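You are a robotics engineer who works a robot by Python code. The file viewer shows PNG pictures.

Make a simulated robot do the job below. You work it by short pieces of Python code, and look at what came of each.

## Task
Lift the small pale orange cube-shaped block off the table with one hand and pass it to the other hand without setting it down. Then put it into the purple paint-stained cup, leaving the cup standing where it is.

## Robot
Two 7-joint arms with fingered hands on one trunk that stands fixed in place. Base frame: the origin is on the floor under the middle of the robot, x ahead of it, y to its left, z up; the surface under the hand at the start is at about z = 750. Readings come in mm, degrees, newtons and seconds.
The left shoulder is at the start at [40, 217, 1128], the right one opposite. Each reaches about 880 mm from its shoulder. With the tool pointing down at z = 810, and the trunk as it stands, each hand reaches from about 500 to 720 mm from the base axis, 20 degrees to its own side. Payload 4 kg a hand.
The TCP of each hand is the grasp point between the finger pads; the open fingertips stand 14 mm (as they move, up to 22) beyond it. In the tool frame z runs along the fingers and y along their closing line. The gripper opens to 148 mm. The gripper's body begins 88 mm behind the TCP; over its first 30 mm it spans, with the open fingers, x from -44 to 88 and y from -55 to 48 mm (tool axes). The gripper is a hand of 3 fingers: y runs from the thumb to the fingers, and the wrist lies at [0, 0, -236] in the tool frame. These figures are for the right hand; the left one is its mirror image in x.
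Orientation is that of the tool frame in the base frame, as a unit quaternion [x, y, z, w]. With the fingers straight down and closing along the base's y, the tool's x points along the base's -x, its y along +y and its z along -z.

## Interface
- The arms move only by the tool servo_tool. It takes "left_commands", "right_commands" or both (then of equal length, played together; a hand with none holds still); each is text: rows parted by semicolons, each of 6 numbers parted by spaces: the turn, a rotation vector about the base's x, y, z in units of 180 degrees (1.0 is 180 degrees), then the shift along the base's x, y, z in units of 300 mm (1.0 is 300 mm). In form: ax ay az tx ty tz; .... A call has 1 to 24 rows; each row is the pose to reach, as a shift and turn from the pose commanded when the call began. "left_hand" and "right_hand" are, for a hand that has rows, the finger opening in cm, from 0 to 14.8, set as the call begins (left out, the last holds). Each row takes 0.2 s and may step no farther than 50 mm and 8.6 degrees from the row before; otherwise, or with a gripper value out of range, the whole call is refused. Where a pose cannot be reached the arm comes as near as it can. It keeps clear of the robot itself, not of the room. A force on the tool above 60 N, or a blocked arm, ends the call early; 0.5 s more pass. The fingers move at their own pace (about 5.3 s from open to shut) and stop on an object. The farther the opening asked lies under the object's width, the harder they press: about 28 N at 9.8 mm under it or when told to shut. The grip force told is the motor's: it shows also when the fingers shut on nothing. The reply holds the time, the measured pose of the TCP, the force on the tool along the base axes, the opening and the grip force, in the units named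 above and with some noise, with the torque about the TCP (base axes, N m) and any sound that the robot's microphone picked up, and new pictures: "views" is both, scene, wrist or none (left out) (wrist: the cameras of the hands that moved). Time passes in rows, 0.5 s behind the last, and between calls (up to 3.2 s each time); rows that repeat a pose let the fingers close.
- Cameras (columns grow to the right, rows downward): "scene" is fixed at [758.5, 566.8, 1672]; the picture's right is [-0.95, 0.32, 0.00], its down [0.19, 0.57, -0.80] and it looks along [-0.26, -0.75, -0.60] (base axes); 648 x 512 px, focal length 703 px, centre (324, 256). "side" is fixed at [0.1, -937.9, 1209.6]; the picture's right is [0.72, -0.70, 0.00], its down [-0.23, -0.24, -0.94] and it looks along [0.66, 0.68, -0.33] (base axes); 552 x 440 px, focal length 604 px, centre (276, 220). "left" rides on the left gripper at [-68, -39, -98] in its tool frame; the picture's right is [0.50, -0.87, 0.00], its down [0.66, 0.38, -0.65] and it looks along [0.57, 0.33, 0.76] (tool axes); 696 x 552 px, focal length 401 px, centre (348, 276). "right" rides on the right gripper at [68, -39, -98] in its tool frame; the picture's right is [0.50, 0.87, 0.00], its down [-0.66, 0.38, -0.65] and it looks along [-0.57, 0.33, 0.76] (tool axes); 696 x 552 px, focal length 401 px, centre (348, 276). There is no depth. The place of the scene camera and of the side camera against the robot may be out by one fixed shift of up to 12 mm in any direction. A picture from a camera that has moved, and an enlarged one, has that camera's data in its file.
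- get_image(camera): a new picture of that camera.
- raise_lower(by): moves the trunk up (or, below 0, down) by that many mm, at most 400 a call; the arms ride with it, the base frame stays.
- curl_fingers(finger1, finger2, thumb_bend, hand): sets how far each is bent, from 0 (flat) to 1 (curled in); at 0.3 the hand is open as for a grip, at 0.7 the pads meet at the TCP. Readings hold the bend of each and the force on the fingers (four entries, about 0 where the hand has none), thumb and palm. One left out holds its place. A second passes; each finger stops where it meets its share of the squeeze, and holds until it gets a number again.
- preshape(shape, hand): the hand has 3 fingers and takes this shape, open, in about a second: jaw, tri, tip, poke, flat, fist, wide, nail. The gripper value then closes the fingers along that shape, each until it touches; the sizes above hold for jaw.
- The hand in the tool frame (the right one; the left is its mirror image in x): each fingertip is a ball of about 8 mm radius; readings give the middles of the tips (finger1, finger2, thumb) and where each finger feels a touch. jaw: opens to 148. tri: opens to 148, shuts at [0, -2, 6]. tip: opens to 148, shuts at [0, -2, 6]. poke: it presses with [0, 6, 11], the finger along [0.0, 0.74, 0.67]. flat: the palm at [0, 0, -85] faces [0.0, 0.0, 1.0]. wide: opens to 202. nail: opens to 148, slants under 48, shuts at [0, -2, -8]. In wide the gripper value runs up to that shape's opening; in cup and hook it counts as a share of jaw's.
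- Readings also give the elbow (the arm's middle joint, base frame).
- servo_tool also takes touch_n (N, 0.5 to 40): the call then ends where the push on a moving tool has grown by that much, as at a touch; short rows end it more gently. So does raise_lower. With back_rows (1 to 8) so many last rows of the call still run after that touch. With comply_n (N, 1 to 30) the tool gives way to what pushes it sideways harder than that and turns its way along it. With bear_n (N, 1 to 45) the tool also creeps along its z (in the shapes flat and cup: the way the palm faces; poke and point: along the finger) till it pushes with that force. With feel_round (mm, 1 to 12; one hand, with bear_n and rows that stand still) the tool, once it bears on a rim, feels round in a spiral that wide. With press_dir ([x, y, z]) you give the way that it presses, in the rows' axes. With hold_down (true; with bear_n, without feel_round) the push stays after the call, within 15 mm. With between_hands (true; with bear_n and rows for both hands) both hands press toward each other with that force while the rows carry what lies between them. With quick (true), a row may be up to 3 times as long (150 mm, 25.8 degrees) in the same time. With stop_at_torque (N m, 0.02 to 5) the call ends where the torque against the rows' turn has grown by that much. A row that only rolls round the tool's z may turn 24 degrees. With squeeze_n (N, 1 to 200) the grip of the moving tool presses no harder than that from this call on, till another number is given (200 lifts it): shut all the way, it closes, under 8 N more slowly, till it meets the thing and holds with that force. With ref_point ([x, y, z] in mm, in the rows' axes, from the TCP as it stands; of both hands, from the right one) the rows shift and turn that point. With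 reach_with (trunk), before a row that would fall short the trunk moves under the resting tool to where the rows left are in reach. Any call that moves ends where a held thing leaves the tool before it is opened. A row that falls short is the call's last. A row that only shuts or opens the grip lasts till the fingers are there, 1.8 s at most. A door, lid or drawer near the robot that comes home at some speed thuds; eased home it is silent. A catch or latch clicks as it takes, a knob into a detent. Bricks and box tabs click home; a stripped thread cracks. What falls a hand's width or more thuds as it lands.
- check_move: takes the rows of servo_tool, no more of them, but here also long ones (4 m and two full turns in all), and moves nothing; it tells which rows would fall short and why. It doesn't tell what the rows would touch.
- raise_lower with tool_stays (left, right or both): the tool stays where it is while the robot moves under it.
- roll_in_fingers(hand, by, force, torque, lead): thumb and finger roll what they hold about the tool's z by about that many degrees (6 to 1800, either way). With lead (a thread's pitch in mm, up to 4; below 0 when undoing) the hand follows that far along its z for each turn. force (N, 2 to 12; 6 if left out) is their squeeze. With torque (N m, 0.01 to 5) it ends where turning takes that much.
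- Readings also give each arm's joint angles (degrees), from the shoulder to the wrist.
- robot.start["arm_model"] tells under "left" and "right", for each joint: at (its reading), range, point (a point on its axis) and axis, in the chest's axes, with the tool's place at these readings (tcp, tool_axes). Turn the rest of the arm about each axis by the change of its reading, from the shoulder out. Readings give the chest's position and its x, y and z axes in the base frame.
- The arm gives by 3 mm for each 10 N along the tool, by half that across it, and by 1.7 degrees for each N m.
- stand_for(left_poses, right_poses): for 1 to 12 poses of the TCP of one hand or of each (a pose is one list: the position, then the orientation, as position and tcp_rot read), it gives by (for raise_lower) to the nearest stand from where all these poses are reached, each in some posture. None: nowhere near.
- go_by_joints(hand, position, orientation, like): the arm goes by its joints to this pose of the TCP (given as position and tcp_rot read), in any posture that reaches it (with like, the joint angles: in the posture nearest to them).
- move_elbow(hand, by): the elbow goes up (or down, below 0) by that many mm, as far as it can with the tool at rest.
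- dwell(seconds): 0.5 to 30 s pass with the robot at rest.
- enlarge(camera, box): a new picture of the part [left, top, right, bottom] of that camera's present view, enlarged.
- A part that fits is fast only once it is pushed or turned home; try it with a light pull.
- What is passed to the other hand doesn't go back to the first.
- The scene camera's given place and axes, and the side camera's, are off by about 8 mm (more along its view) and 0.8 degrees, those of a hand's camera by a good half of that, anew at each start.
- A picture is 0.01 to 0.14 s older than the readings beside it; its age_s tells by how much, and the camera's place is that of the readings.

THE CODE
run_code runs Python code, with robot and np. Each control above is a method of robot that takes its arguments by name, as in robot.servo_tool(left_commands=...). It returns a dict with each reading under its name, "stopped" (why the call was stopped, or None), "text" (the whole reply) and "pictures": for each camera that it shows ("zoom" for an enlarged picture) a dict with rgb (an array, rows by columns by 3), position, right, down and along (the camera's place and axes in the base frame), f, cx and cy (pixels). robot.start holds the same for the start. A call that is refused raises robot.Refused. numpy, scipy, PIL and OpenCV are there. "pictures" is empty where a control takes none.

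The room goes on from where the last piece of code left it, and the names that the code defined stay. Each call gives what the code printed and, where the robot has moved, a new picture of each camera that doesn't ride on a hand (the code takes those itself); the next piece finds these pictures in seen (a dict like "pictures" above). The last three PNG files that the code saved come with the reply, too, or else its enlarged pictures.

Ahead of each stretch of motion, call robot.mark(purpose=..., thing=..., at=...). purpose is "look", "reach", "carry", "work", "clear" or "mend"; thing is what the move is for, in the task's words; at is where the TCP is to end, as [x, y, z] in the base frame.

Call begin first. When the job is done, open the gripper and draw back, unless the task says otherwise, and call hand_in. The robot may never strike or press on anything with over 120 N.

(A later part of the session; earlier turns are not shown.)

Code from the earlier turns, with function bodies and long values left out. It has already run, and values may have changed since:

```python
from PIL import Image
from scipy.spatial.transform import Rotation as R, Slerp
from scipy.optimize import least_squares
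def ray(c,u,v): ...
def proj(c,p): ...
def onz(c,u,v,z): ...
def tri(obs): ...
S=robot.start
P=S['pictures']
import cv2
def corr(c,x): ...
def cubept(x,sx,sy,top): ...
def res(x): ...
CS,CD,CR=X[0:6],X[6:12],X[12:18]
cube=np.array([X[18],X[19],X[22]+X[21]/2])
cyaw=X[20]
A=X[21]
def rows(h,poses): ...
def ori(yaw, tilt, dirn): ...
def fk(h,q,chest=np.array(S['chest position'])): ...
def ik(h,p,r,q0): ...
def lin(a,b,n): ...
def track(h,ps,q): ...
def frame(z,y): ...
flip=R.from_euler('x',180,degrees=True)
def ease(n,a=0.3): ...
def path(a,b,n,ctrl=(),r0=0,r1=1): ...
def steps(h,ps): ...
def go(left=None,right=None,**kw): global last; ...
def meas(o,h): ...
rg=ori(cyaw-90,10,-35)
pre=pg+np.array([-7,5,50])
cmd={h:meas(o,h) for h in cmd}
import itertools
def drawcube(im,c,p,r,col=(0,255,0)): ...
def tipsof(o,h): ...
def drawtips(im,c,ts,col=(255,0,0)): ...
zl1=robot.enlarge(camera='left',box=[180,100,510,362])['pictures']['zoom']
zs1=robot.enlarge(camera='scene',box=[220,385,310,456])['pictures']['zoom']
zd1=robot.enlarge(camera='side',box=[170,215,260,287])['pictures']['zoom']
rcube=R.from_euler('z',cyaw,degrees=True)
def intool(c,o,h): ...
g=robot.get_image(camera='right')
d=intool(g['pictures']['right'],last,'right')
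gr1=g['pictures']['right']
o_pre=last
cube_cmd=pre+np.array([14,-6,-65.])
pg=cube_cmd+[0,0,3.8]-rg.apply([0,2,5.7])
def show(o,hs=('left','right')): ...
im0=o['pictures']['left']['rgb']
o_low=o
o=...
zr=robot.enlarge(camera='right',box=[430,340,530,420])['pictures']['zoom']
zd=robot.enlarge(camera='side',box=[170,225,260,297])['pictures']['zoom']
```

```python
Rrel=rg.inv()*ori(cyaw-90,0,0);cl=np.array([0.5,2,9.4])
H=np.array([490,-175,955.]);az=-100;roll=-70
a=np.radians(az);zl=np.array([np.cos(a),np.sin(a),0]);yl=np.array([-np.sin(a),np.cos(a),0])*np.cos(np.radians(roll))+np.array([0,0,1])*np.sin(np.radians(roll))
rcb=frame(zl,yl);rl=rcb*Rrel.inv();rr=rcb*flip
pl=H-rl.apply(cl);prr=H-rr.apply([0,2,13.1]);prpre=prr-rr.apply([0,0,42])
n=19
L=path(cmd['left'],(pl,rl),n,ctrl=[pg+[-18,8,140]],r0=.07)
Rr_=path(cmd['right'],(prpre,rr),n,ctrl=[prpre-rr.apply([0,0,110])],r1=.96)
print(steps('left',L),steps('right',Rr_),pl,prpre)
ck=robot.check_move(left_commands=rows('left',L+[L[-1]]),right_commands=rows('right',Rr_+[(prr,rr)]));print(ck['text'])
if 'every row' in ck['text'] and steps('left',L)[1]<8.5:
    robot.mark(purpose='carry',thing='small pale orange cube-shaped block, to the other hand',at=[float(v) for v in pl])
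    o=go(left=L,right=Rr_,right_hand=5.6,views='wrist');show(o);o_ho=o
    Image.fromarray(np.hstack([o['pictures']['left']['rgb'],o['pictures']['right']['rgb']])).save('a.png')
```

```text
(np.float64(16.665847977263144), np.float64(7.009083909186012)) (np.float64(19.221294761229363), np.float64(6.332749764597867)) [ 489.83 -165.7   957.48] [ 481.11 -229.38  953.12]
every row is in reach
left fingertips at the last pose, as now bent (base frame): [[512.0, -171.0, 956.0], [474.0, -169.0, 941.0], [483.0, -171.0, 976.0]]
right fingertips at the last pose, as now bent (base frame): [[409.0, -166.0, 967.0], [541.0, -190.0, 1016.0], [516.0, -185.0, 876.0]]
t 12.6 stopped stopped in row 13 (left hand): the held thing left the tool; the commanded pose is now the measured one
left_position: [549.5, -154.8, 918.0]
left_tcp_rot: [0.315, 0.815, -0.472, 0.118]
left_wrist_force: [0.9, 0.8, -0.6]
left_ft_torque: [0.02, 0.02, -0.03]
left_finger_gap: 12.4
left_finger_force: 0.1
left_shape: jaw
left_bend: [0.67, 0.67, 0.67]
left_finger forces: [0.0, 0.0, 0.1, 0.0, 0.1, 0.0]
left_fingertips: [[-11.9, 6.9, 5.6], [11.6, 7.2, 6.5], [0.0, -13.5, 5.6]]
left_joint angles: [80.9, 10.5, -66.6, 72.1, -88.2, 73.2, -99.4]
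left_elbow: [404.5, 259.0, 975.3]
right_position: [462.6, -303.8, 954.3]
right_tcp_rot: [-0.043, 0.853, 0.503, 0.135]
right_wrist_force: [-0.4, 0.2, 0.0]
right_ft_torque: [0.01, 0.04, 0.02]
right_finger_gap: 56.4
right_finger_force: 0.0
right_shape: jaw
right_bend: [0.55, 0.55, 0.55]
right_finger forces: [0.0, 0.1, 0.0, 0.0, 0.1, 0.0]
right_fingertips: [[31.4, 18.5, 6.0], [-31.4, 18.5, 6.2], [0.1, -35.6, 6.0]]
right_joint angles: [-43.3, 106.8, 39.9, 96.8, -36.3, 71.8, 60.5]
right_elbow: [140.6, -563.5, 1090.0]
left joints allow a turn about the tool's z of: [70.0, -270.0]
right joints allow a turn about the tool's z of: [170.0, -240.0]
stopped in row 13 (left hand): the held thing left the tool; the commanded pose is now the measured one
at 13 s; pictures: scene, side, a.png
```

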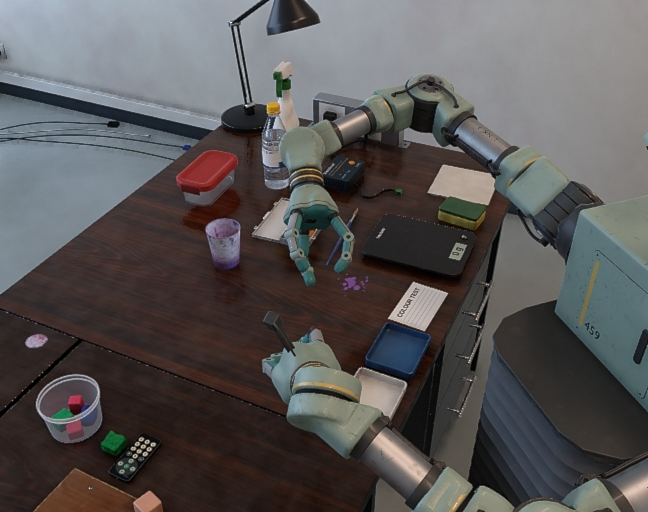

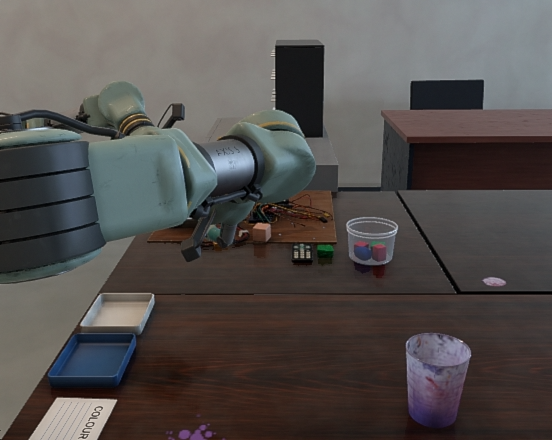

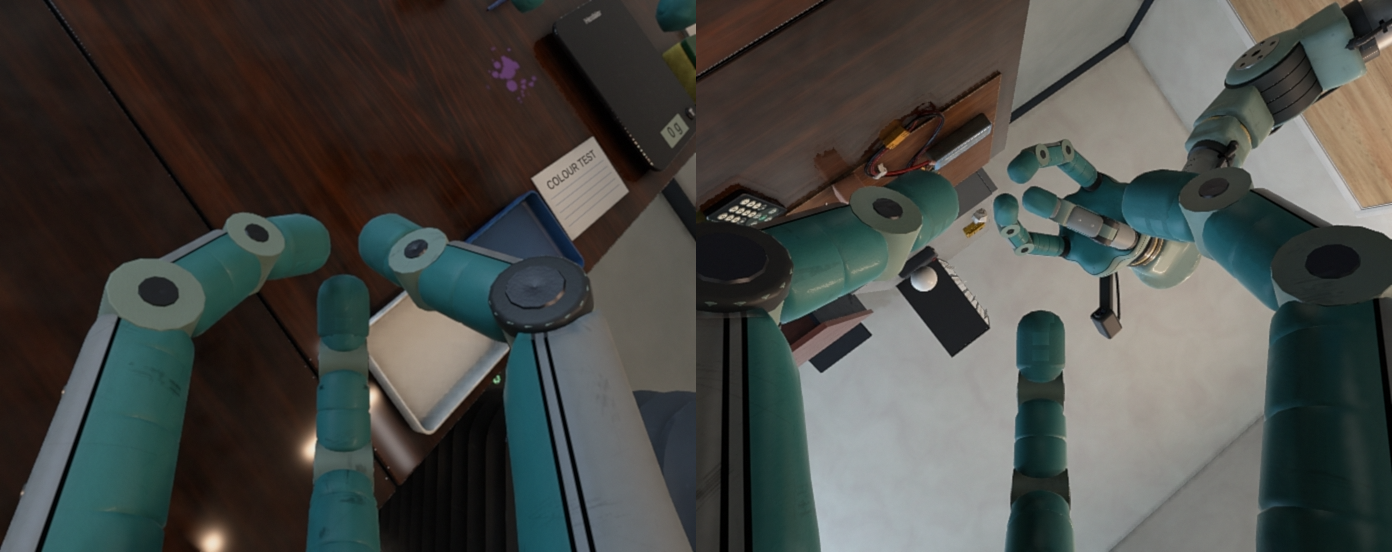

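```python
zs2=robot.enlarge(camera='scene',box=[90,432,192,512])['pictures']['zoom']
zd2=robot.enlarge(camera='side',box=[222,198,302,262])['pictures']['zoom']
g=robot.get_image(camera='right');gl=robot.get_image(camera='left')
Image.fromarray(zs2['rgb']).resize((1296,1024),Image.BICUBIC).save('a.png');Image.fromarray(zd2['rgb']).resize((1104,880),Image.BICUBIC).save('b.png')
Image.fromarray(np.hstack([gl['pictures']['left']['rgb'],g['pictures']['right']['rgb']])).save('c.png')
print(tri([(corr(P['scene'],CS),148,501),(corr(P['side'],CD),261,226)]))
```

```text
(array([798.94, -78.49, 783.33]), [np.float64(0.8974724017173561), np.float64(0.8974724017176466)])
at 13 s; pictures: a.png, b.png, c.png
```

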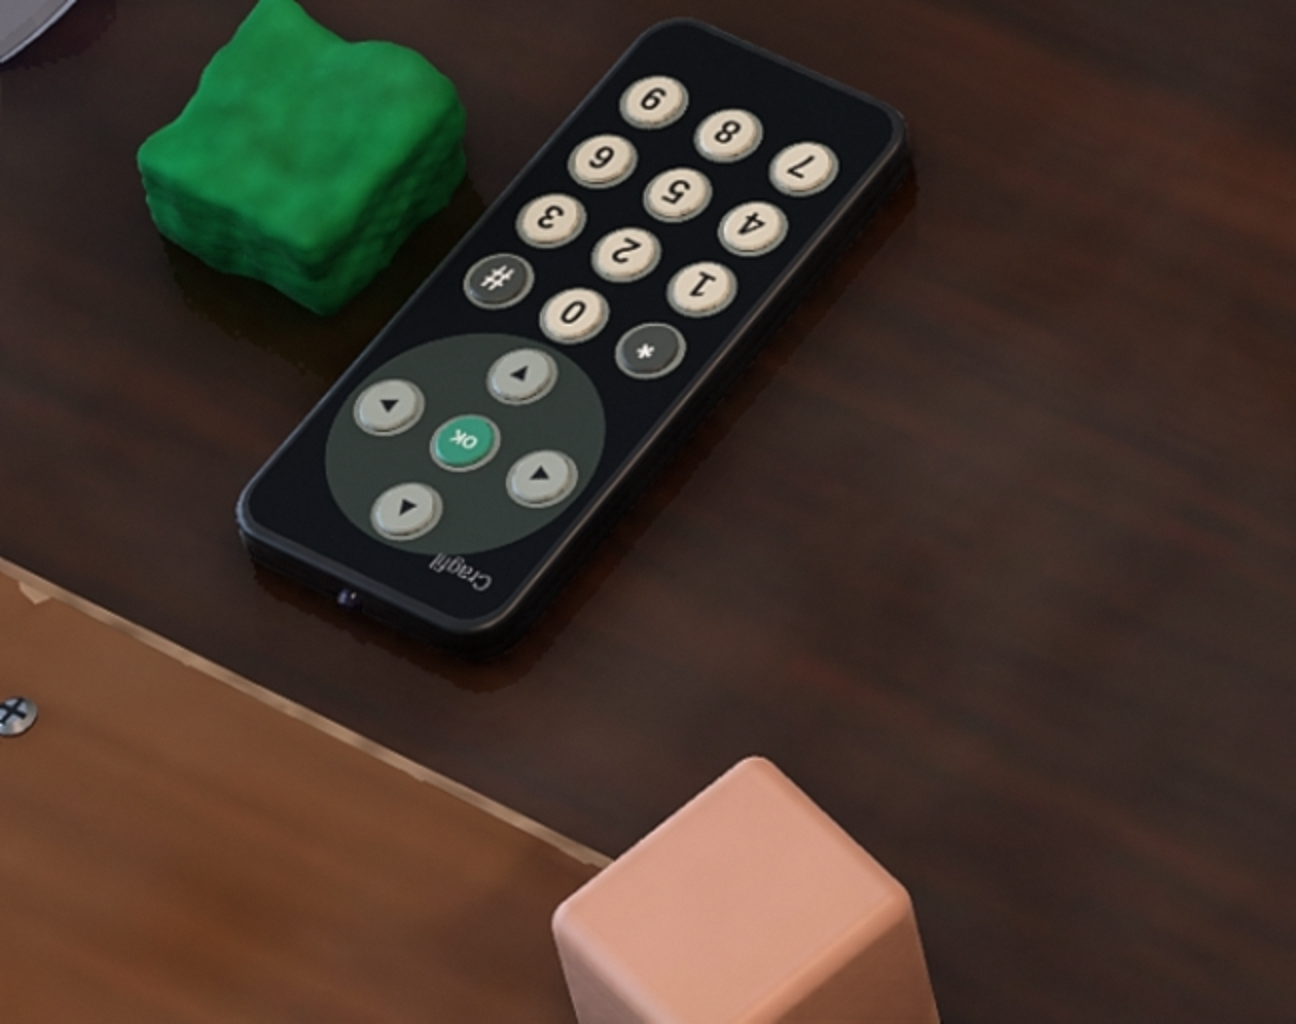

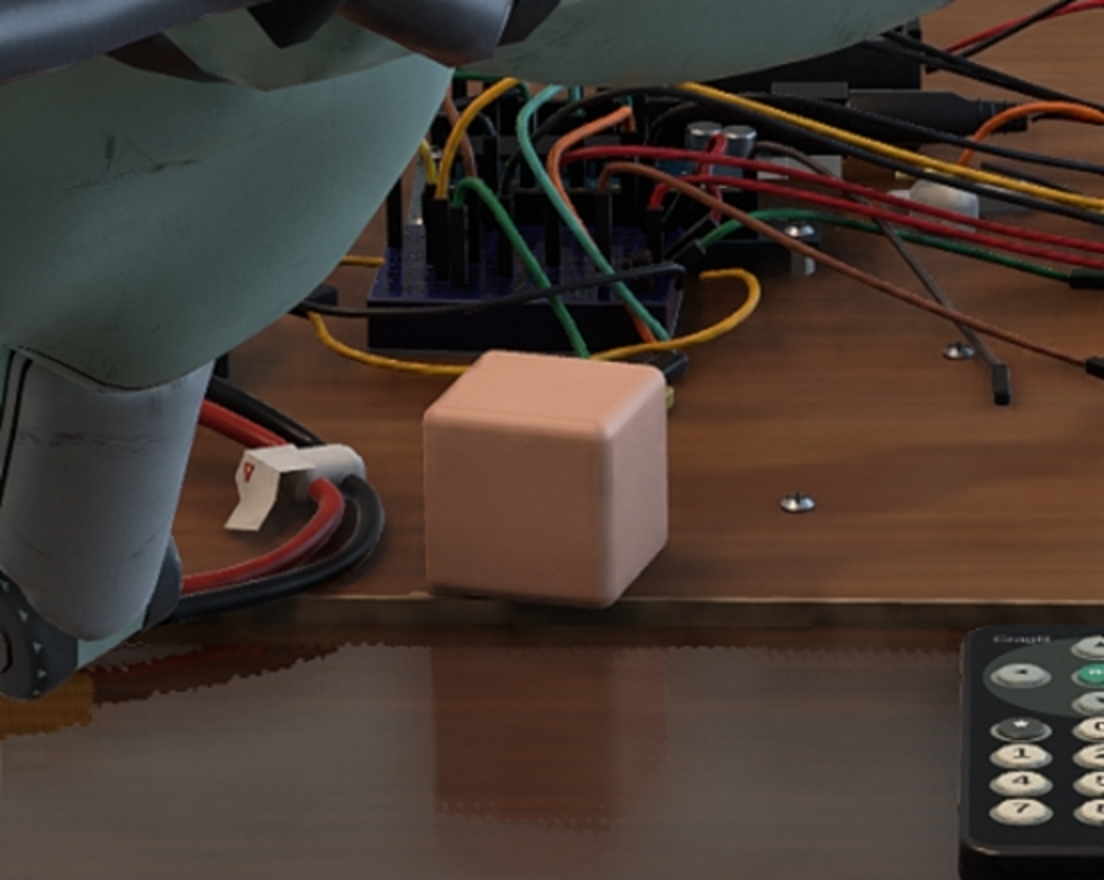

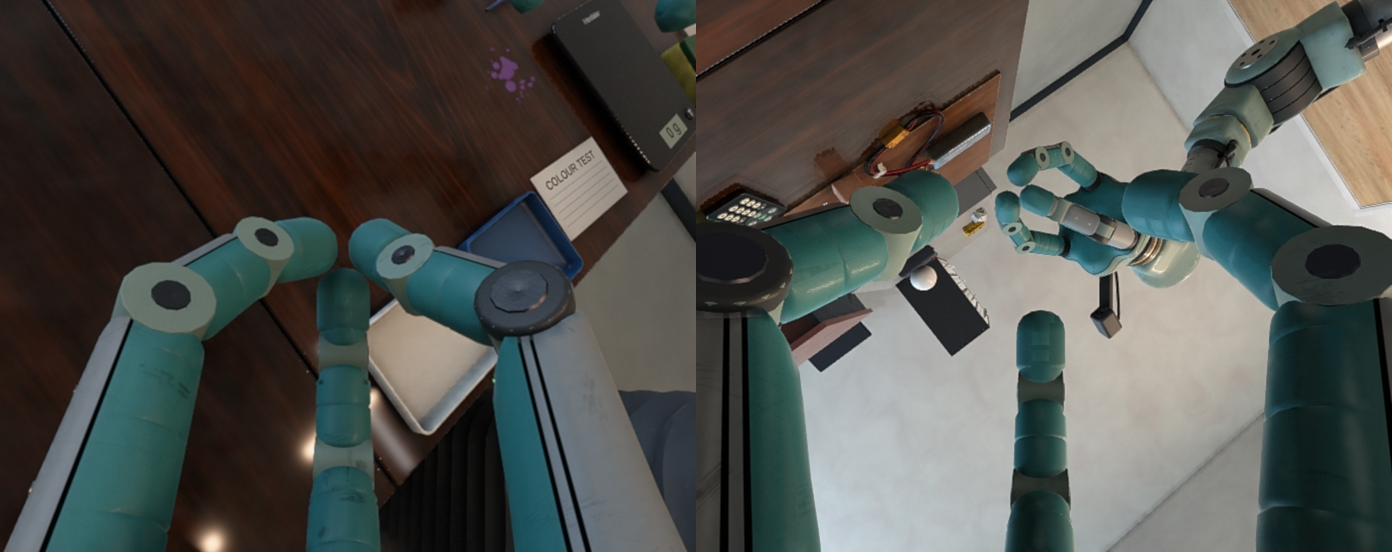

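```python
cS=corr(zs2,CS);cD=corr(zd2,CD)
ob=[(cS,(-1,-1,1),(757,746)),(cS,(1,-1,1),(545,915)),(cS,(-1,1,1),(912,888)),
 (cD,(1,1,1),(489,346)),(cD,(-1,1,1),(419,416)),(cD,(-1,-1,1),(607,433)),(cD,(1,-1,1),(668,363)),(cD,(-1,1,0),(425,589)),(cD,(-1,-1,0),(608,611)),(cD,(1,-1,0),(671,540))]
s=least_squares(lambda x:np.concatenate([proj(c,cubept([x[0],x[1],x[2],A,x[3]],*k))-np.array(uv)/2 for c,k,uv in ob]),[799,-78,30,754]);print(s.x,s.fun)
cube2=np.array([s.x[0],s.x[1],s.x[3]+A/2]);cyaw2=s.x[2];ZB=s.x[3]
zr2=robot.enlarge(camera='right',box=[110,80,290,223])['pictures']['zoom']
Image.fromarray(zr2['rgb']).resize((1392,1104),Image.BICUBIC).save('a.png')
lp=o_pre['pictures']['left']
Image.fromarray(lp['rgb'][300:530,100:400]).resize((1200,920),Image.BICUBIC).save('b.png')
d=np.abs(seen['scene']['rgb'].astype(int)-P['scene']['rgb']).sum(2).clip(0,255).astype('uint8')
Image.fromarray(np.hstack([np.dstack([d]*3),cv2.resize(P['side']['rgb'][180:282,140:340],(1000,512),interpolation=cv2.INTER_CUBIC)])).save('c.png')
```

```text
[800.42 -77.75  28.81 753.24] [ 0.76  0.81  3.53 -0.88  1.48  2.96 -0.75  0.94  3.43 -3.07  1.14 -2.74 -0.23  0.89  2.52  0.34  2.05 -1.31 -0.57  1.2 ]
at 13 s; pictures: a.png, b.png, c.png
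```

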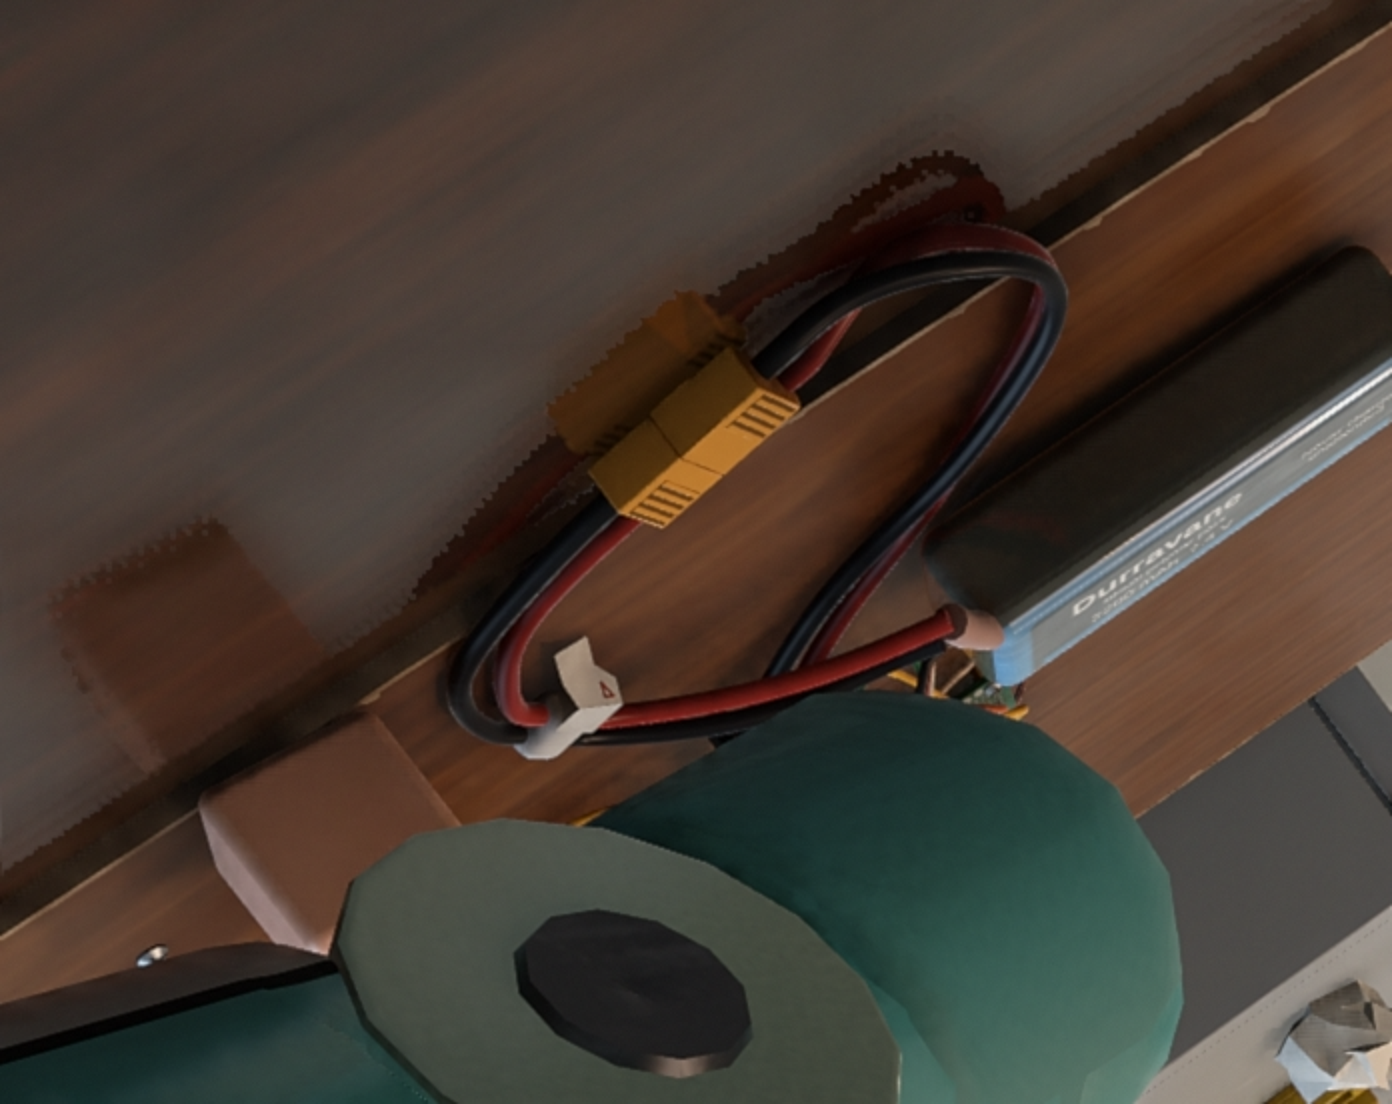

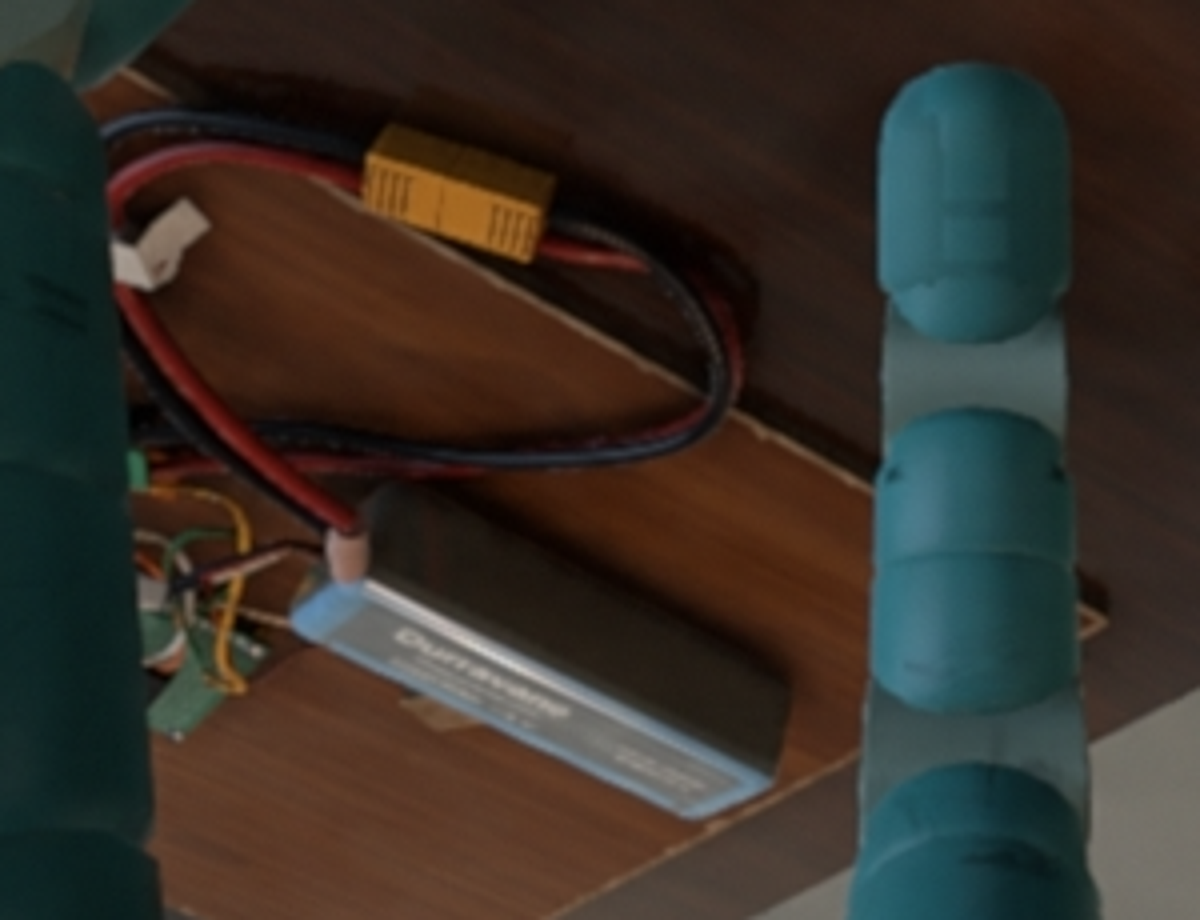

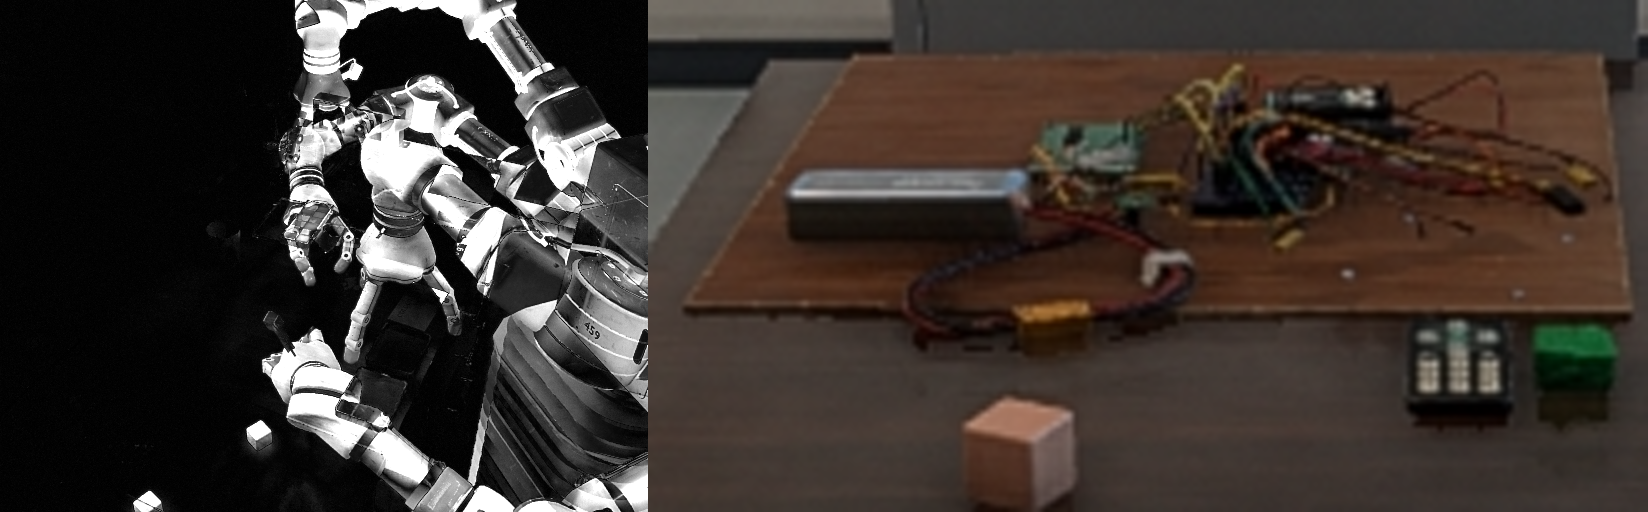

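```python
cD1=corr(zd1,CD)
def t2(*ob): 
    p,e=tri([(c,u/2,v/2) for c,u,v in ob]);return p,np.round(e,1)
feat={'tri':t2((zr2,606,690),(cD,247,470)),'wrap':t2((zr2,538,742),(cD,345,462)),'flap':t2((zr2,570,648),(cD,243,528)),
'conFR':t2((zr2,622,512),(cD1,718,337)),'conFL':t2((zr2,765,388),(cD1,543,347)),'conBL':t2((zr2,800,405),(cD1,530,322)),'sleeve':t2((zr2,955,622),(cD1,550,85)),
'cubeA':t2((zr2,197,800),(cD,608,611)),'cubeB':t2((zr2,368,706),(cD,425,589)),'screw':t2((zr2,152,955),(cD,797,503))}
rc2=R.from_euler('z',cyaw2,degrees=True)
for k,(p,e) in feat.items(): print(k,p,e,'cube frame',rc2.inv().apply(p-cube2))
print(t2((cS,12,716),(cD,797,503)))
for uv in [(240,520),(480,630),(905,115)]: print('remote',onz(cS,uv[0]/2,uv[1]/2,757))
for az in (-61,-55,-50,-45,-35,-21):
  for tilt in (45,50,55,60,65,70):
    r_=ori(az-90,tilt,az)*R.from_euler('z',180,degrees=True)
    p_=cube2+[0,0,2]-r_.apply([0,10,6])
    t=robot.check_move(left_commands=rows('left',[(p_+[-20,10,60],r_),(p_,r_)]))['text'].split('\n')[0]
    print(az,tilt,r_.apply([0,1,0]),t[:150])
```

```text
tri [764.09 -50.62 770.52] [0.8 0.8] cube frame [-18.76  41.28   2.91]
wrap [781.22 -53.35 767.85] [0.9 0.9] cube frame [-5.06 30.64  0.25]
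flap [755.   -59.85 766.43] [0.5 0.5] cube frame [-31.16  37.58  -1.17]
conFR [713.64 -74.46 768.82] [0.1 0.1] cube frame [-74.45  44.71   1.22]
conFL [679.4  -72.45 775.36] [0.8 0.8] cube frame [-103.48   62.97    7.75]
conBL [684.77 -62.55 775.56] [0.7 0.7] cube frame [-94.    69.06   7.95]
sleeve [738.65  -2.09 787.48] [0.9 0.9] cube frame [-17.66  96.07  19.88]
cubeA [ 776.44 -116.01  763.06] [0. 0.] cube frame [-39.45 -21.97  -4.55]
cubeB [761.28 -93.06 763.96] [0.5 0.5] cube frame [-41.67   5.45  -3.64]
screw [ 828.57 -102.43  761.64] [0.7 0.7] cube frame [ 12.77 -35.19  -5.96]
(array([ 853.26, -112.52,  773.96]), array([28.7, 28.7]))
remote [ 850.18 -168.9   757.  ]
remote [ 824.78 -143.37  757.  ]
remote [ 764.73 -202.27  757.  ]
-61 45 [-0.34  0.62 -0.71] left hand would fall short: row 1, 2 (row 1: the arm is stretched; short by 44.0 mm and 11.0 degrees; no clear posture reaches the last pose from here
-61 50 [-0.31  0.56 -0.77] left hand would fall short: row 1, 2 (row 1: the arm is stretched; short by 32.0 mm and 8.0 degrees; no clear posture reaches the last pose from here;
-61 55 [-0.28  0.5  -0.82] left hand would fall short: row 1, 2 (row 1: the arm is stretched; short by 20.0 mm and 5.0 degrees; no clear posture reaches the last pose from here;
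-61 60 [-0.24  0.44 -0.87] left hand would fall short: row 1, 2 (row 1: the arm is stretched; short by 9.0 mm and 2.0 degrees; no clear posture reaches the last pose from here; 
-61 65 [-0.2   0.37 -0.91] left hand would fall short: row 2 (row 2: the arm is stretched; short by 63.0 mm and 0.0 degrees; no clear posture reaches the last pose from here; wi
-61 70 [-0.17  0.3  -0.94] left hand would fall short: row 2 (row 2: the arm is stretched; short by 57.0 mm and 0.0 degrees; no clear posture reaches the last pose from here; wi
-55 45 [-0.41  0.58 -0.71] left hand would fall short: row 1, 2 (row 1: the arm is stretched; short by 23.0 mm and 6.0 degrees; no clear posture reaches the last pose from here;
-55 50 [-0.37  0.53 -0.77] left hand would fall short: row 1, 2 (row 1: the arm is stretched; short by 8.0 mm and 2.0 degrees; no clear posture reaches the last pose from here; 
-55 55 [-0.33  0.47 -0.82] left hand would fall short: row 2 (row 2: the arm is stretched; short by 52.0 mm and 0.0 degrees; no clear posture reaches the last pose from here; wi
-55 60 [-0.29  0.41 -0.87] left hand would fall short: row 2 (row 2: the arm is stretched; short by 36.0 mm and 0.0 degrees; no clear posture reaches the last pose from here; wi
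-55 65 [-0.24  0.35 -0.91] left hand would fall short: row 2 (row 2: the arm is stretched; short by 27.0 mm and 0.0 degrees; the last pose is in reach with the trunk moved by -1
-55 70 [-0.2   0.28 -0.94] left hand would fall short: row 2 (row 2: the arm is stretched; short by 21.0 mm and 0.0 degrees; the last pose is in reach with the trunk moved by -1
-50 45 [-0.45  0.54 -0.71] left hand would fall short: row 1, 2 (row 1: the arm is stretched; short by 9.0 mm and 2.0 degrees; no clear posture reaches the last pose from here; 
-50 50 [-0.41  0.49 -0.77] left hand would fall short: row 2 (row 2: the arm is stretched; short by 49.0 mm and 0.0 degrees; no clear posture reaches the last pose from here; wi
-50 55 [-0.37  0.44 -0.82] left hand would fall short: row 2 (row 2: the arm is stretched; short by 28.0 mm and 0.0 degrees; no clear posture reaches the last pose from here; wi
-50 60 [-0.32  0.38 -0.87] left hand would fall short: row 2 (row 2: the arm is stretched; short by 12.0 mm and 0.0 degrees; the last pose is in reach with the trunk moved by -5
-50 65 [-0.27  0.32 -0.91] left hand would fall short: row 2 (row 2: the arm is stretched; short by 3.0 mm and 0.0 degrees; the last pose is in reach with the trunk moved by -50
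-50 70 [-0.22  0.26 -0.94] every row is in reach
-45 45 [-0.5   0.5  -0.71] left hand would fall short: row 2 (row 2: the arm is stretched; short by 60.0 mm and 0.0 degrees; no clear posture reaches the last pose from here; wi
-45 50 [-0.45  0.45 -0.77] left hand would fall short: row 2 (row 2: the arm is stretched; short by 29.0 mm and 0.0 degrees; no clear posture reaches the last pose from here; wi
-45 55 [-0.41  0.41 -0.82] left hand would fall short: row 2 (row 2: the arm is stretched; short by 8.0 mm and 0.0 degrees; the last pose is in reach with the trunk moved by -50
-45 60 [-0.35  0.35 -0.87] every row is in reach
-45 65 [-0.3   0.3  -0.91] every row is in reach
-45 70 [-0.24  0.24 -0.94] every row is in reach
-35 45 [-0.58  0.41 -0.71] left hand would fall short: row 2 (row 2: the arm is stretched; short by 29.0 mm and 0.0 degrees; no clear posture reaches the last pose from here; wi
-35 50 [-0.53  0.37 -0.77] every row is in reach
-35 55 [-0.47  0.33 -0.82] every row is in reach
-35 60 [-0.41  0.29 -0.87] every row is in reach
-35 65 [-0.35  0.24 -0.91] every row is in reach
-35 70 [-0.28  0.2  -0.94] every row is in reach
-21 45 [-0.66  0.25 -0.71] left hand would fall short: row 2 (row 2: the arm is stretched; short by 13.0 mm and 0.0 degrees; no clear posture reaches the last pose from here; wi
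-21 50 [-0.6   0.23 -0.77] every row is in reach
-21 55 [-0.54  0.21 -0.82] every row is in reach
-21 60 [-0.47  0.18 -0.87] every row is in reach
-21 65 [-0.39  0.15 -0.91] every row is in reach
-21 70 [-0.32  0.12 -0.94] every row is in reach
at 13 s; pictures: scene, side
```

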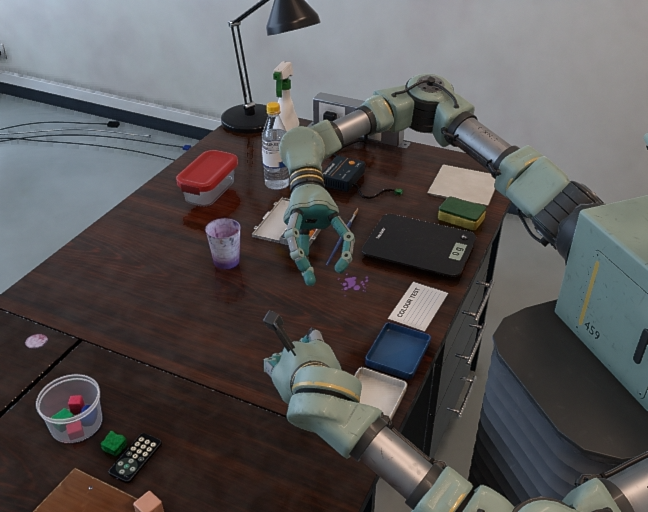

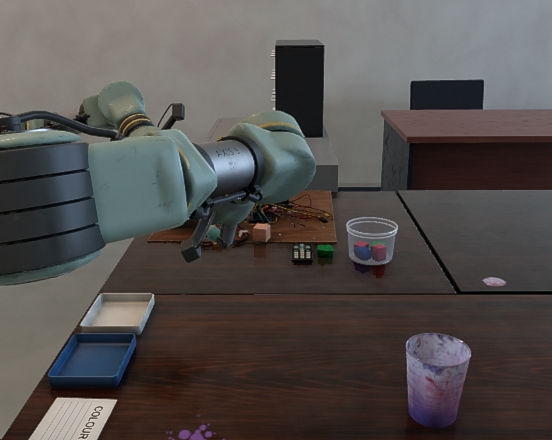

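```python
NOM={'left':dict(position=np.array([-68.2,-39.4,-98.4]),right=np.array([.5,-.866,0]),down=np.array([.6555,.3785,-.6535]),along=np.array([.566,.3268,.7569])),
     'right':dict(position=np.array([68.2,-39.4,-98.4]),right=np.array([.5,.866,0]),down=np.array([-.6555,.3785,-.6535]),along=np.array([-.566,.3268,.7569]))}
def tcam(h,c,x): 
    d=dict(c);d.update(NOM[h]);return corr(d,x)
# cube of the first grasp as a target for the left camera (tool frame)
c_low=np.array([0.5,1.5,9.4]);c_pre=c_low+rg.inv().apply(pg-pre);Rc_t=rg.inv()*rcube
ll=o_low['pictures']['left']
obL=[(zl1,c_pre,k,np.array(uv)/2,3) for k,uv in [((-1,-1,0),(720,101)),((-1,-1,1),(676,197)),((1,-1,1),(421,328)),((1,1,1),(577,565)),((-1,1,1),(819,461)),((-1,1,0),(846,342)),((1,-1,0),(499,219))]]+\
    [(ll,c_low,k,np.array(uv),1.5) for k,uv in [((-1,-1,0),(364,189)),((1,-1,1),(271,264)),((1,1,1),(320,333)),((-1,1,1),(399,308)),((1,-1,0),(297,221))]]
def f(x):
    r=list(x[:3]/.4)+list(x[3:6]/4)+list(x[6:9]/1)
    for c,p,k,uv,sg in obL: r+=list((proj(tcam('left',c,x[:6]),p+x[6:9]+Rc_t.apply([k[0]*A/2,k[1]*A/2,(k[2]-.5)*A]))-uv)/sg)
    return r
s=least_squares(f,np.zeros(9));print(s.x,s.cost,s.fun[9:]);XL=s.x[:6]
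az2=-45;rg2=ori(az2-90,62,az2)*R.from_euler('z',180,degrees=True)
hd=np.array([np.cos(np.radians(az2)),np.sin(np.radians(az2)),0])
pg2=cube2+[0,0,2]-3*hd-rg2.apply([0,12.5,5.7]);pre2=pg2+[-8,6,48]
print(pg2)
L=path(cmd['left'],(pre2,rg2),13,ctrl=[pre2+[-40,15,70]],r1=.9);print(steps('left',L))
ck=robot.check_move(left_commands=rows('left',L+[(pg2+[4,-2,-2],rg2)]));print(ck['text'])
if 'every row' in ck['text']:
    robot.mark(purpose='mend',thing='small pale orange cube-shaped block, fallen onto the board',at=[float(v) for v in pg2])
    o=go(left=L,left_hand=4.8,views='wrist');show(o,['left']);o_pre2=o;print(pre2)
    zl2=robot.enlarge(camera='left',box=[100,100,500,417])['pictures']['zoom']
    zs3=robot.enlarge(camera='scene',box=[100,422,214,512])['pictures']['zoom']
    zd3=robot.enlarge(camera='side',box=[215,175,315,255])['pictures']['zoom']
    pm,rm=meas(o,'left')
    c=tcam('left',zl2,XL);im=c['rgb'].copy();drawcube(im,c,rm.inv().apply(cube2-pm),rm.inv()*rc2);drawtips(im,c,np.array(o['left_fingertips']))
    Image.fromarray(im).resize((1392,1104),Image.BICUBIC).save('a.png')
    for nm,c in (('b',corr(zs3,CS)),('c',corr(zd3,CD))):
        im=c['rgb'].copy();drawcube(im,c,cube2,rc2);drawtips(im,c,tipsof(o,'left'))
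        Image.fromarray(im).resize((im.shape[1]*2,im.shape[0]*2),Image.BICUBIC).save(nm+'.png')
```

```text
[ 0.57  0.3  -0.26 -2.64 -0.88  3.63  0.17  0.05 -0.23] 9.830370105949177 [ 0.66  0.49  0.59 -0.13  0.84  0.11  0.61 -0.29  0.92 -0.58  0.38 -0.32 -0.04  1.13  0.45 -0.55 -0.81  1.83 -0.35 -0.87 -0.66 -0.8  -1.97 -0.12]
[798.89 -76.22 783.32]
(np.float64(35.98651378434872), np.float64(8.268863681272707))
every row is in reach
left fingertips at the last pose, as now bent (base frame): [[812.0, -74.0, 773.0], [798.0, -87.0, 773.0], [811.0, -86.0, 788.0]]
t 15.9 stopped None
left_position: [793.0, -68.8, 830.3]
left_tcp_rot: [-0.327, 0.792, -0.476, 0.198]
left_wrist_force: [0.4, 0.1, -0.1]
left_ft_torque: [-0.01, 0.0, -0.01]
left_finger_gap: 46.0
left_finger_force: 0.1
left_shape: jaw
left_bend: [0.57, 0.57, 0.58]
left_finger forces: [0.1, 0.0, 0.0, 0.0, 0.0, 0.0]
left_fingertips: [[-27.6, 15.7, 6.3], [27.0, 16.2, 5.4], [0.2, -31.7, 5.7]]
left_joint angles: [76.0, 4.6, -67.7, 43.8, -109.2, 38.2, -27.6]
left_elbow: [399.1, 218.2, 940.0]
left joints allow a turn about the tool's z of: [140.0, -230.0]
[790.89 -70.22 831.32]
at 16 s; pictures: scene, side, a.png, b.png, c.png
```

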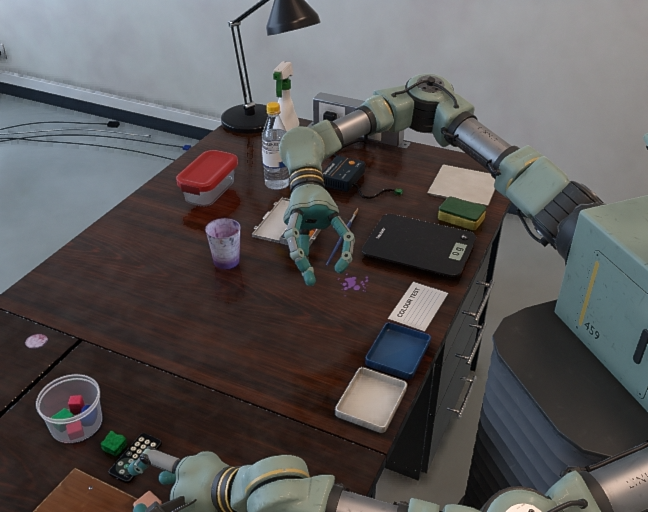

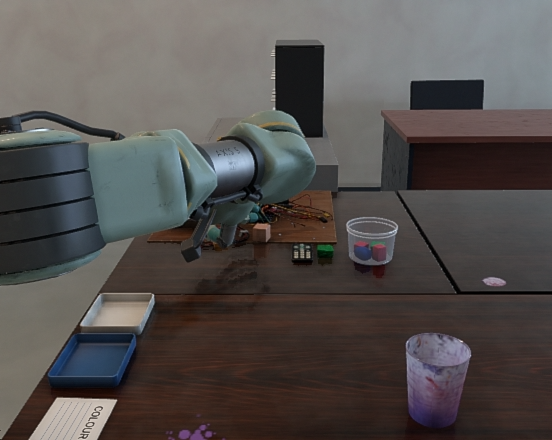

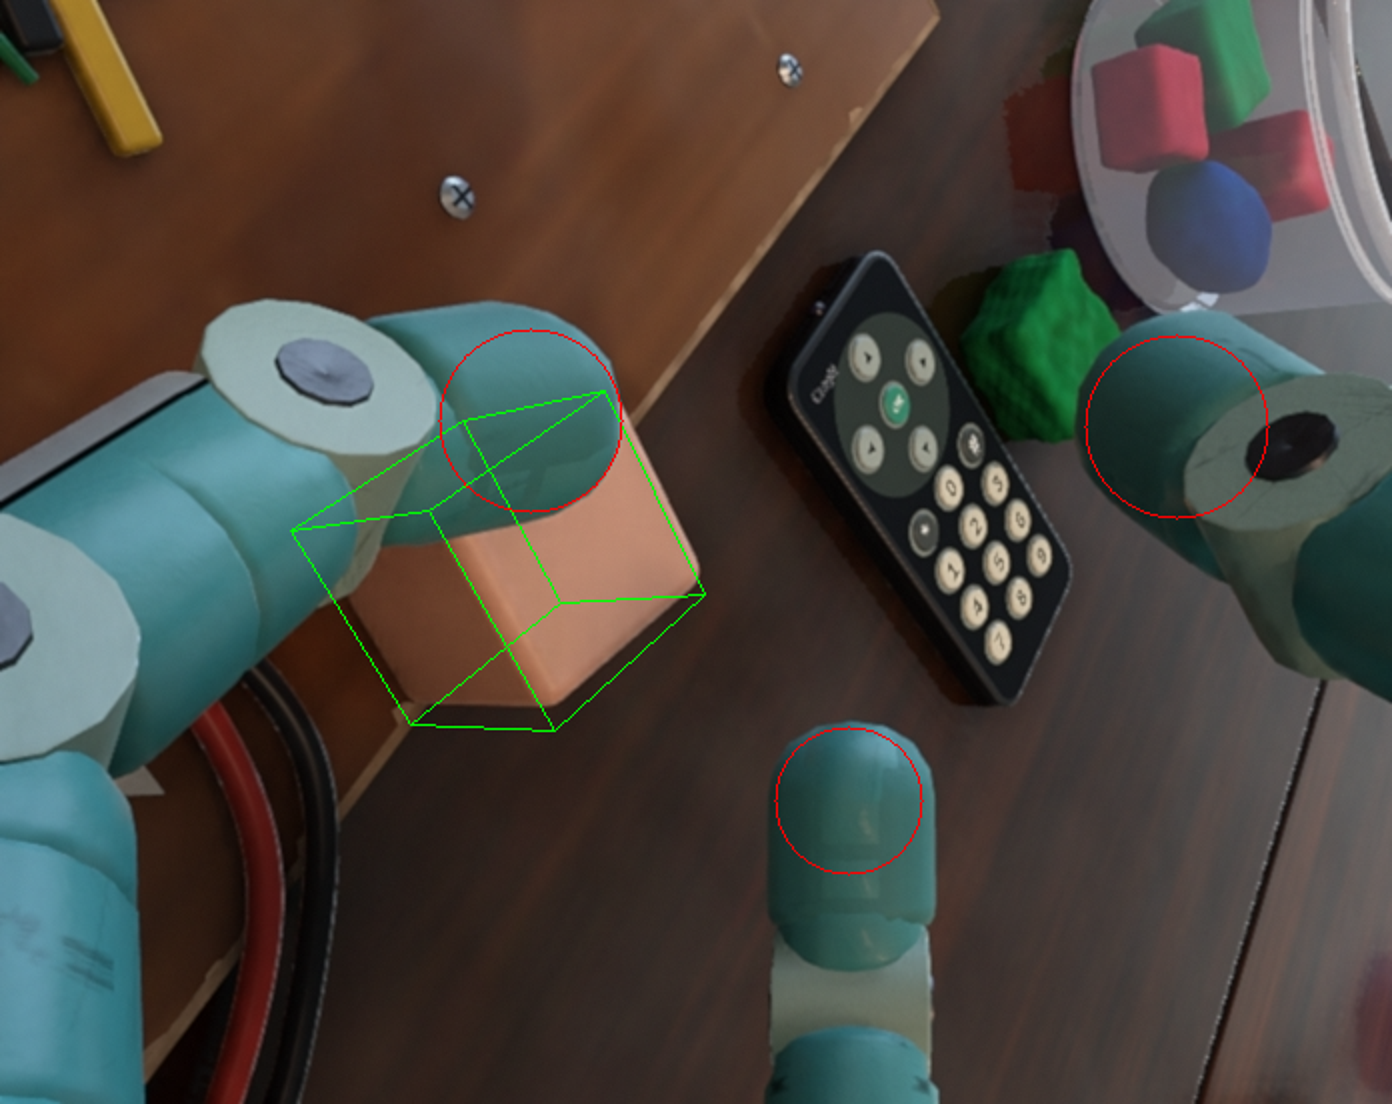

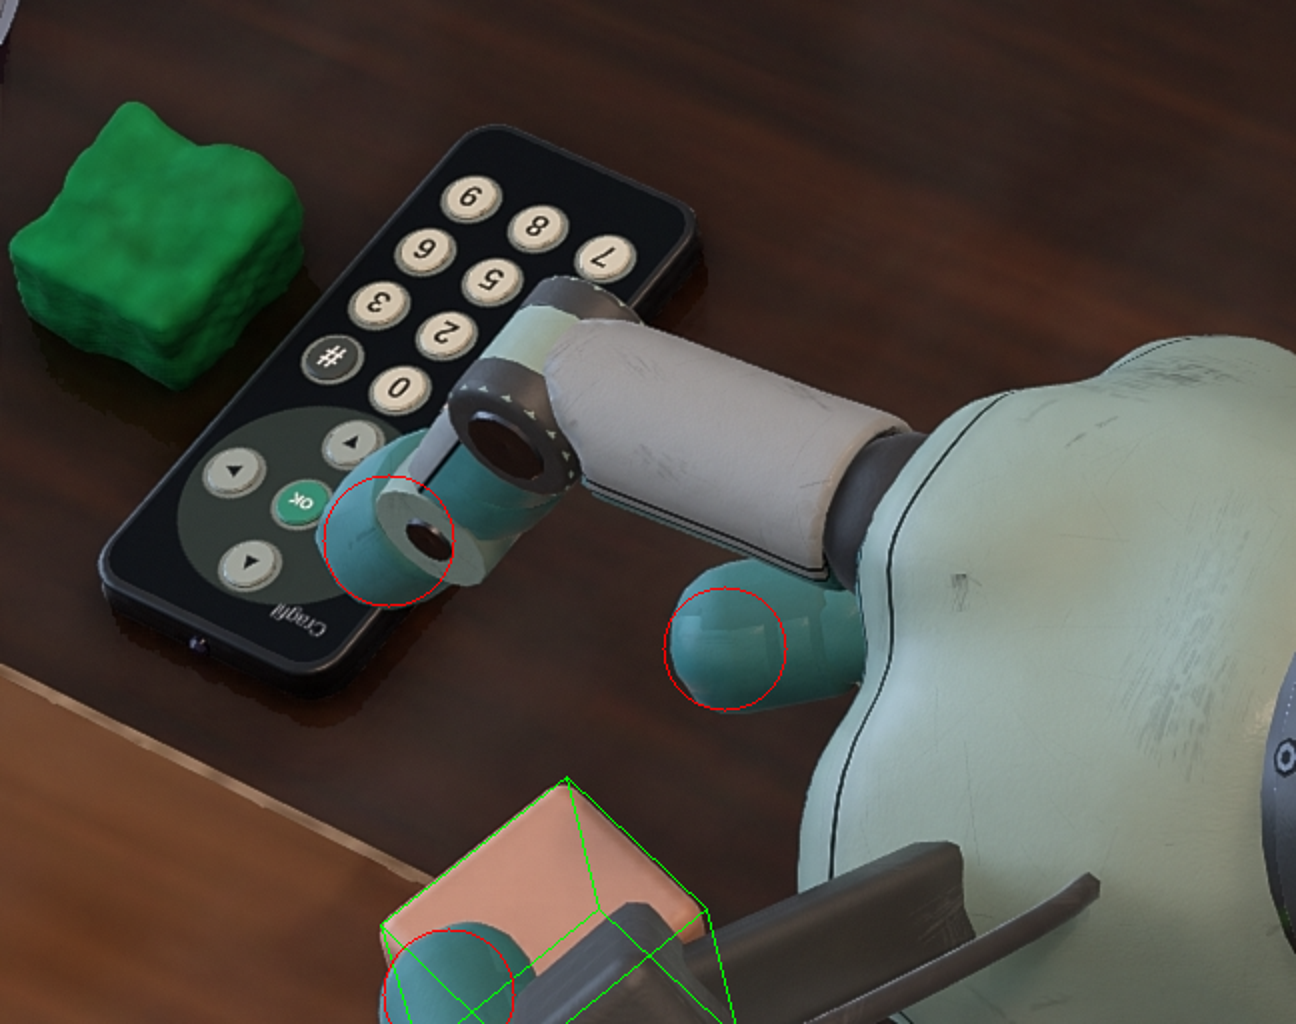

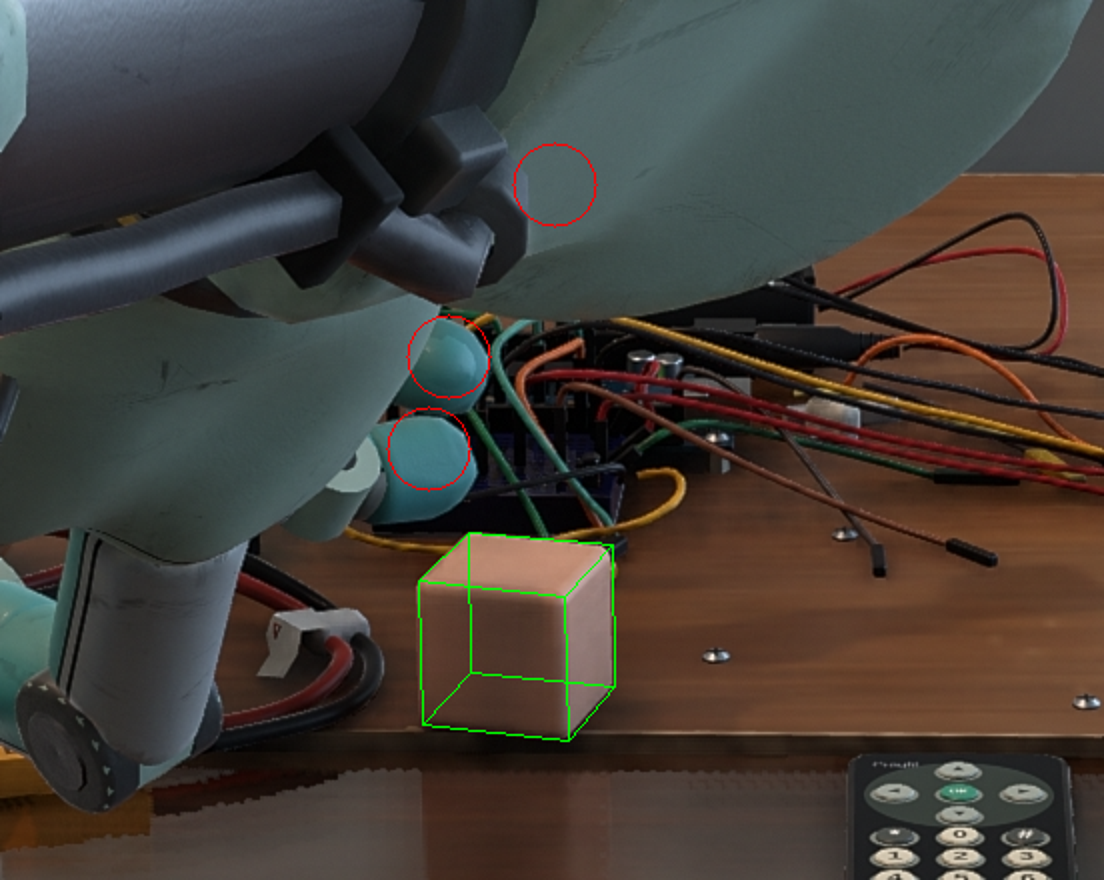

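```python
cube2c=pre2+np.array([8.7,-8.7,-62.2])
pg2=cube2c+[0,0,2]-3*hd-rg2.apply([0,12.5,5.7]);print(pg2)
robot.mark(purpose='mend',thing='small pale orange cube-shaped block, fallen onto the board',at=[float(v) for v in pg2])
o=go(left=path(cmd['left'],(pg2,rg2),6,ctrl=[pg2+[0,0,28]]),touch_n=5,views='wrist');show(o,['left']);o_low2=o
im0=o['pictures']['left']['rgb']
if not o['stopped']:
    o=robot.curl_fingers(finger1=0.635,finger2=0.635,thumb_bend=0.675,hand='left');show(o,['left']);last=o
g=robot.get_image(camera='left')['pictures']['left']
Image.fromarray(np.hstack([im0,g['rgb']])).save('a.png')
zd=robot.enlarge(camera='side',box=[215,185,315,265])['pictures']['zoom']
Image.fromarray(zd['rgb']).resize((1104,880),Image.BICUBIC).save('b.png')
```

```text
[798.06 -77.39 784.83]
t 18.9 stopped None
left_position: [799.6, -76.6, 784.7]
left_tcp_rot: [-0.327, 0.792, -0.476, 0.198]
left_wrist_force: [0.0, 0.6, -1.0]
left_ft_torque: [0.01, -0.05, -0.02]
left_finger_gap: 46.0
left_finger_force: 0.1
left_shape: jaw
left_bend: [0.57, 0.57, 0.58]
left_finger forces: [0.0, 0.0, 0.1, 0.1, 0.1, 0.1]
left_fingertips: [[-27.6, 15.7, 6.3], [27.0, 16.2, 5.4], [0.2, -31.7, 5.7]]
left_joint angles: [73.0, -1.2, -63.3, 31.1, -101.3, 35.3, -42.9]
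left_elbow: [391.2, 181.9, 920.1]
left joints allow a turn about the tool's z of: [130.0, -220.0]
t 20.3 stopped None
left_position: [799.5, -76.4, 784.6]
left_tcp_rot: [-0.328, 0.792, -0.475, 0.199]
left_wrist_force: [-0.4, 0.1, -0.2]
left_mean force: [-0.05, -0.03, -0.18]
left_ft_torque: [0.01, 0.02, 0.0]
left_finger_gap: 18.6
left_finger_force: 5.7
left_shape: fingers
left_bend: [0.61, 0.61, 0.66]
left_finger forces: [6.0, 5.9, 0.0, 0.0, 0.1, 0.0]
left_fingertips: [[-20.4, 12.1, 6.7], [20.8, 10.9, 7.8], [-0.2, -14.1, 6.4]]
left_touch: [[-16.4, 12.1, 6.1], [15.0, 10.9, 8.1], -]
left_joint angles: [72.9, -1.1, -63.3, 31.2, -101.4, 35.3, -42.9]
left_elbow: [391.2, 181.9, 920.1]
at 20 s; pictures: scene, side, a.png, b.png
```

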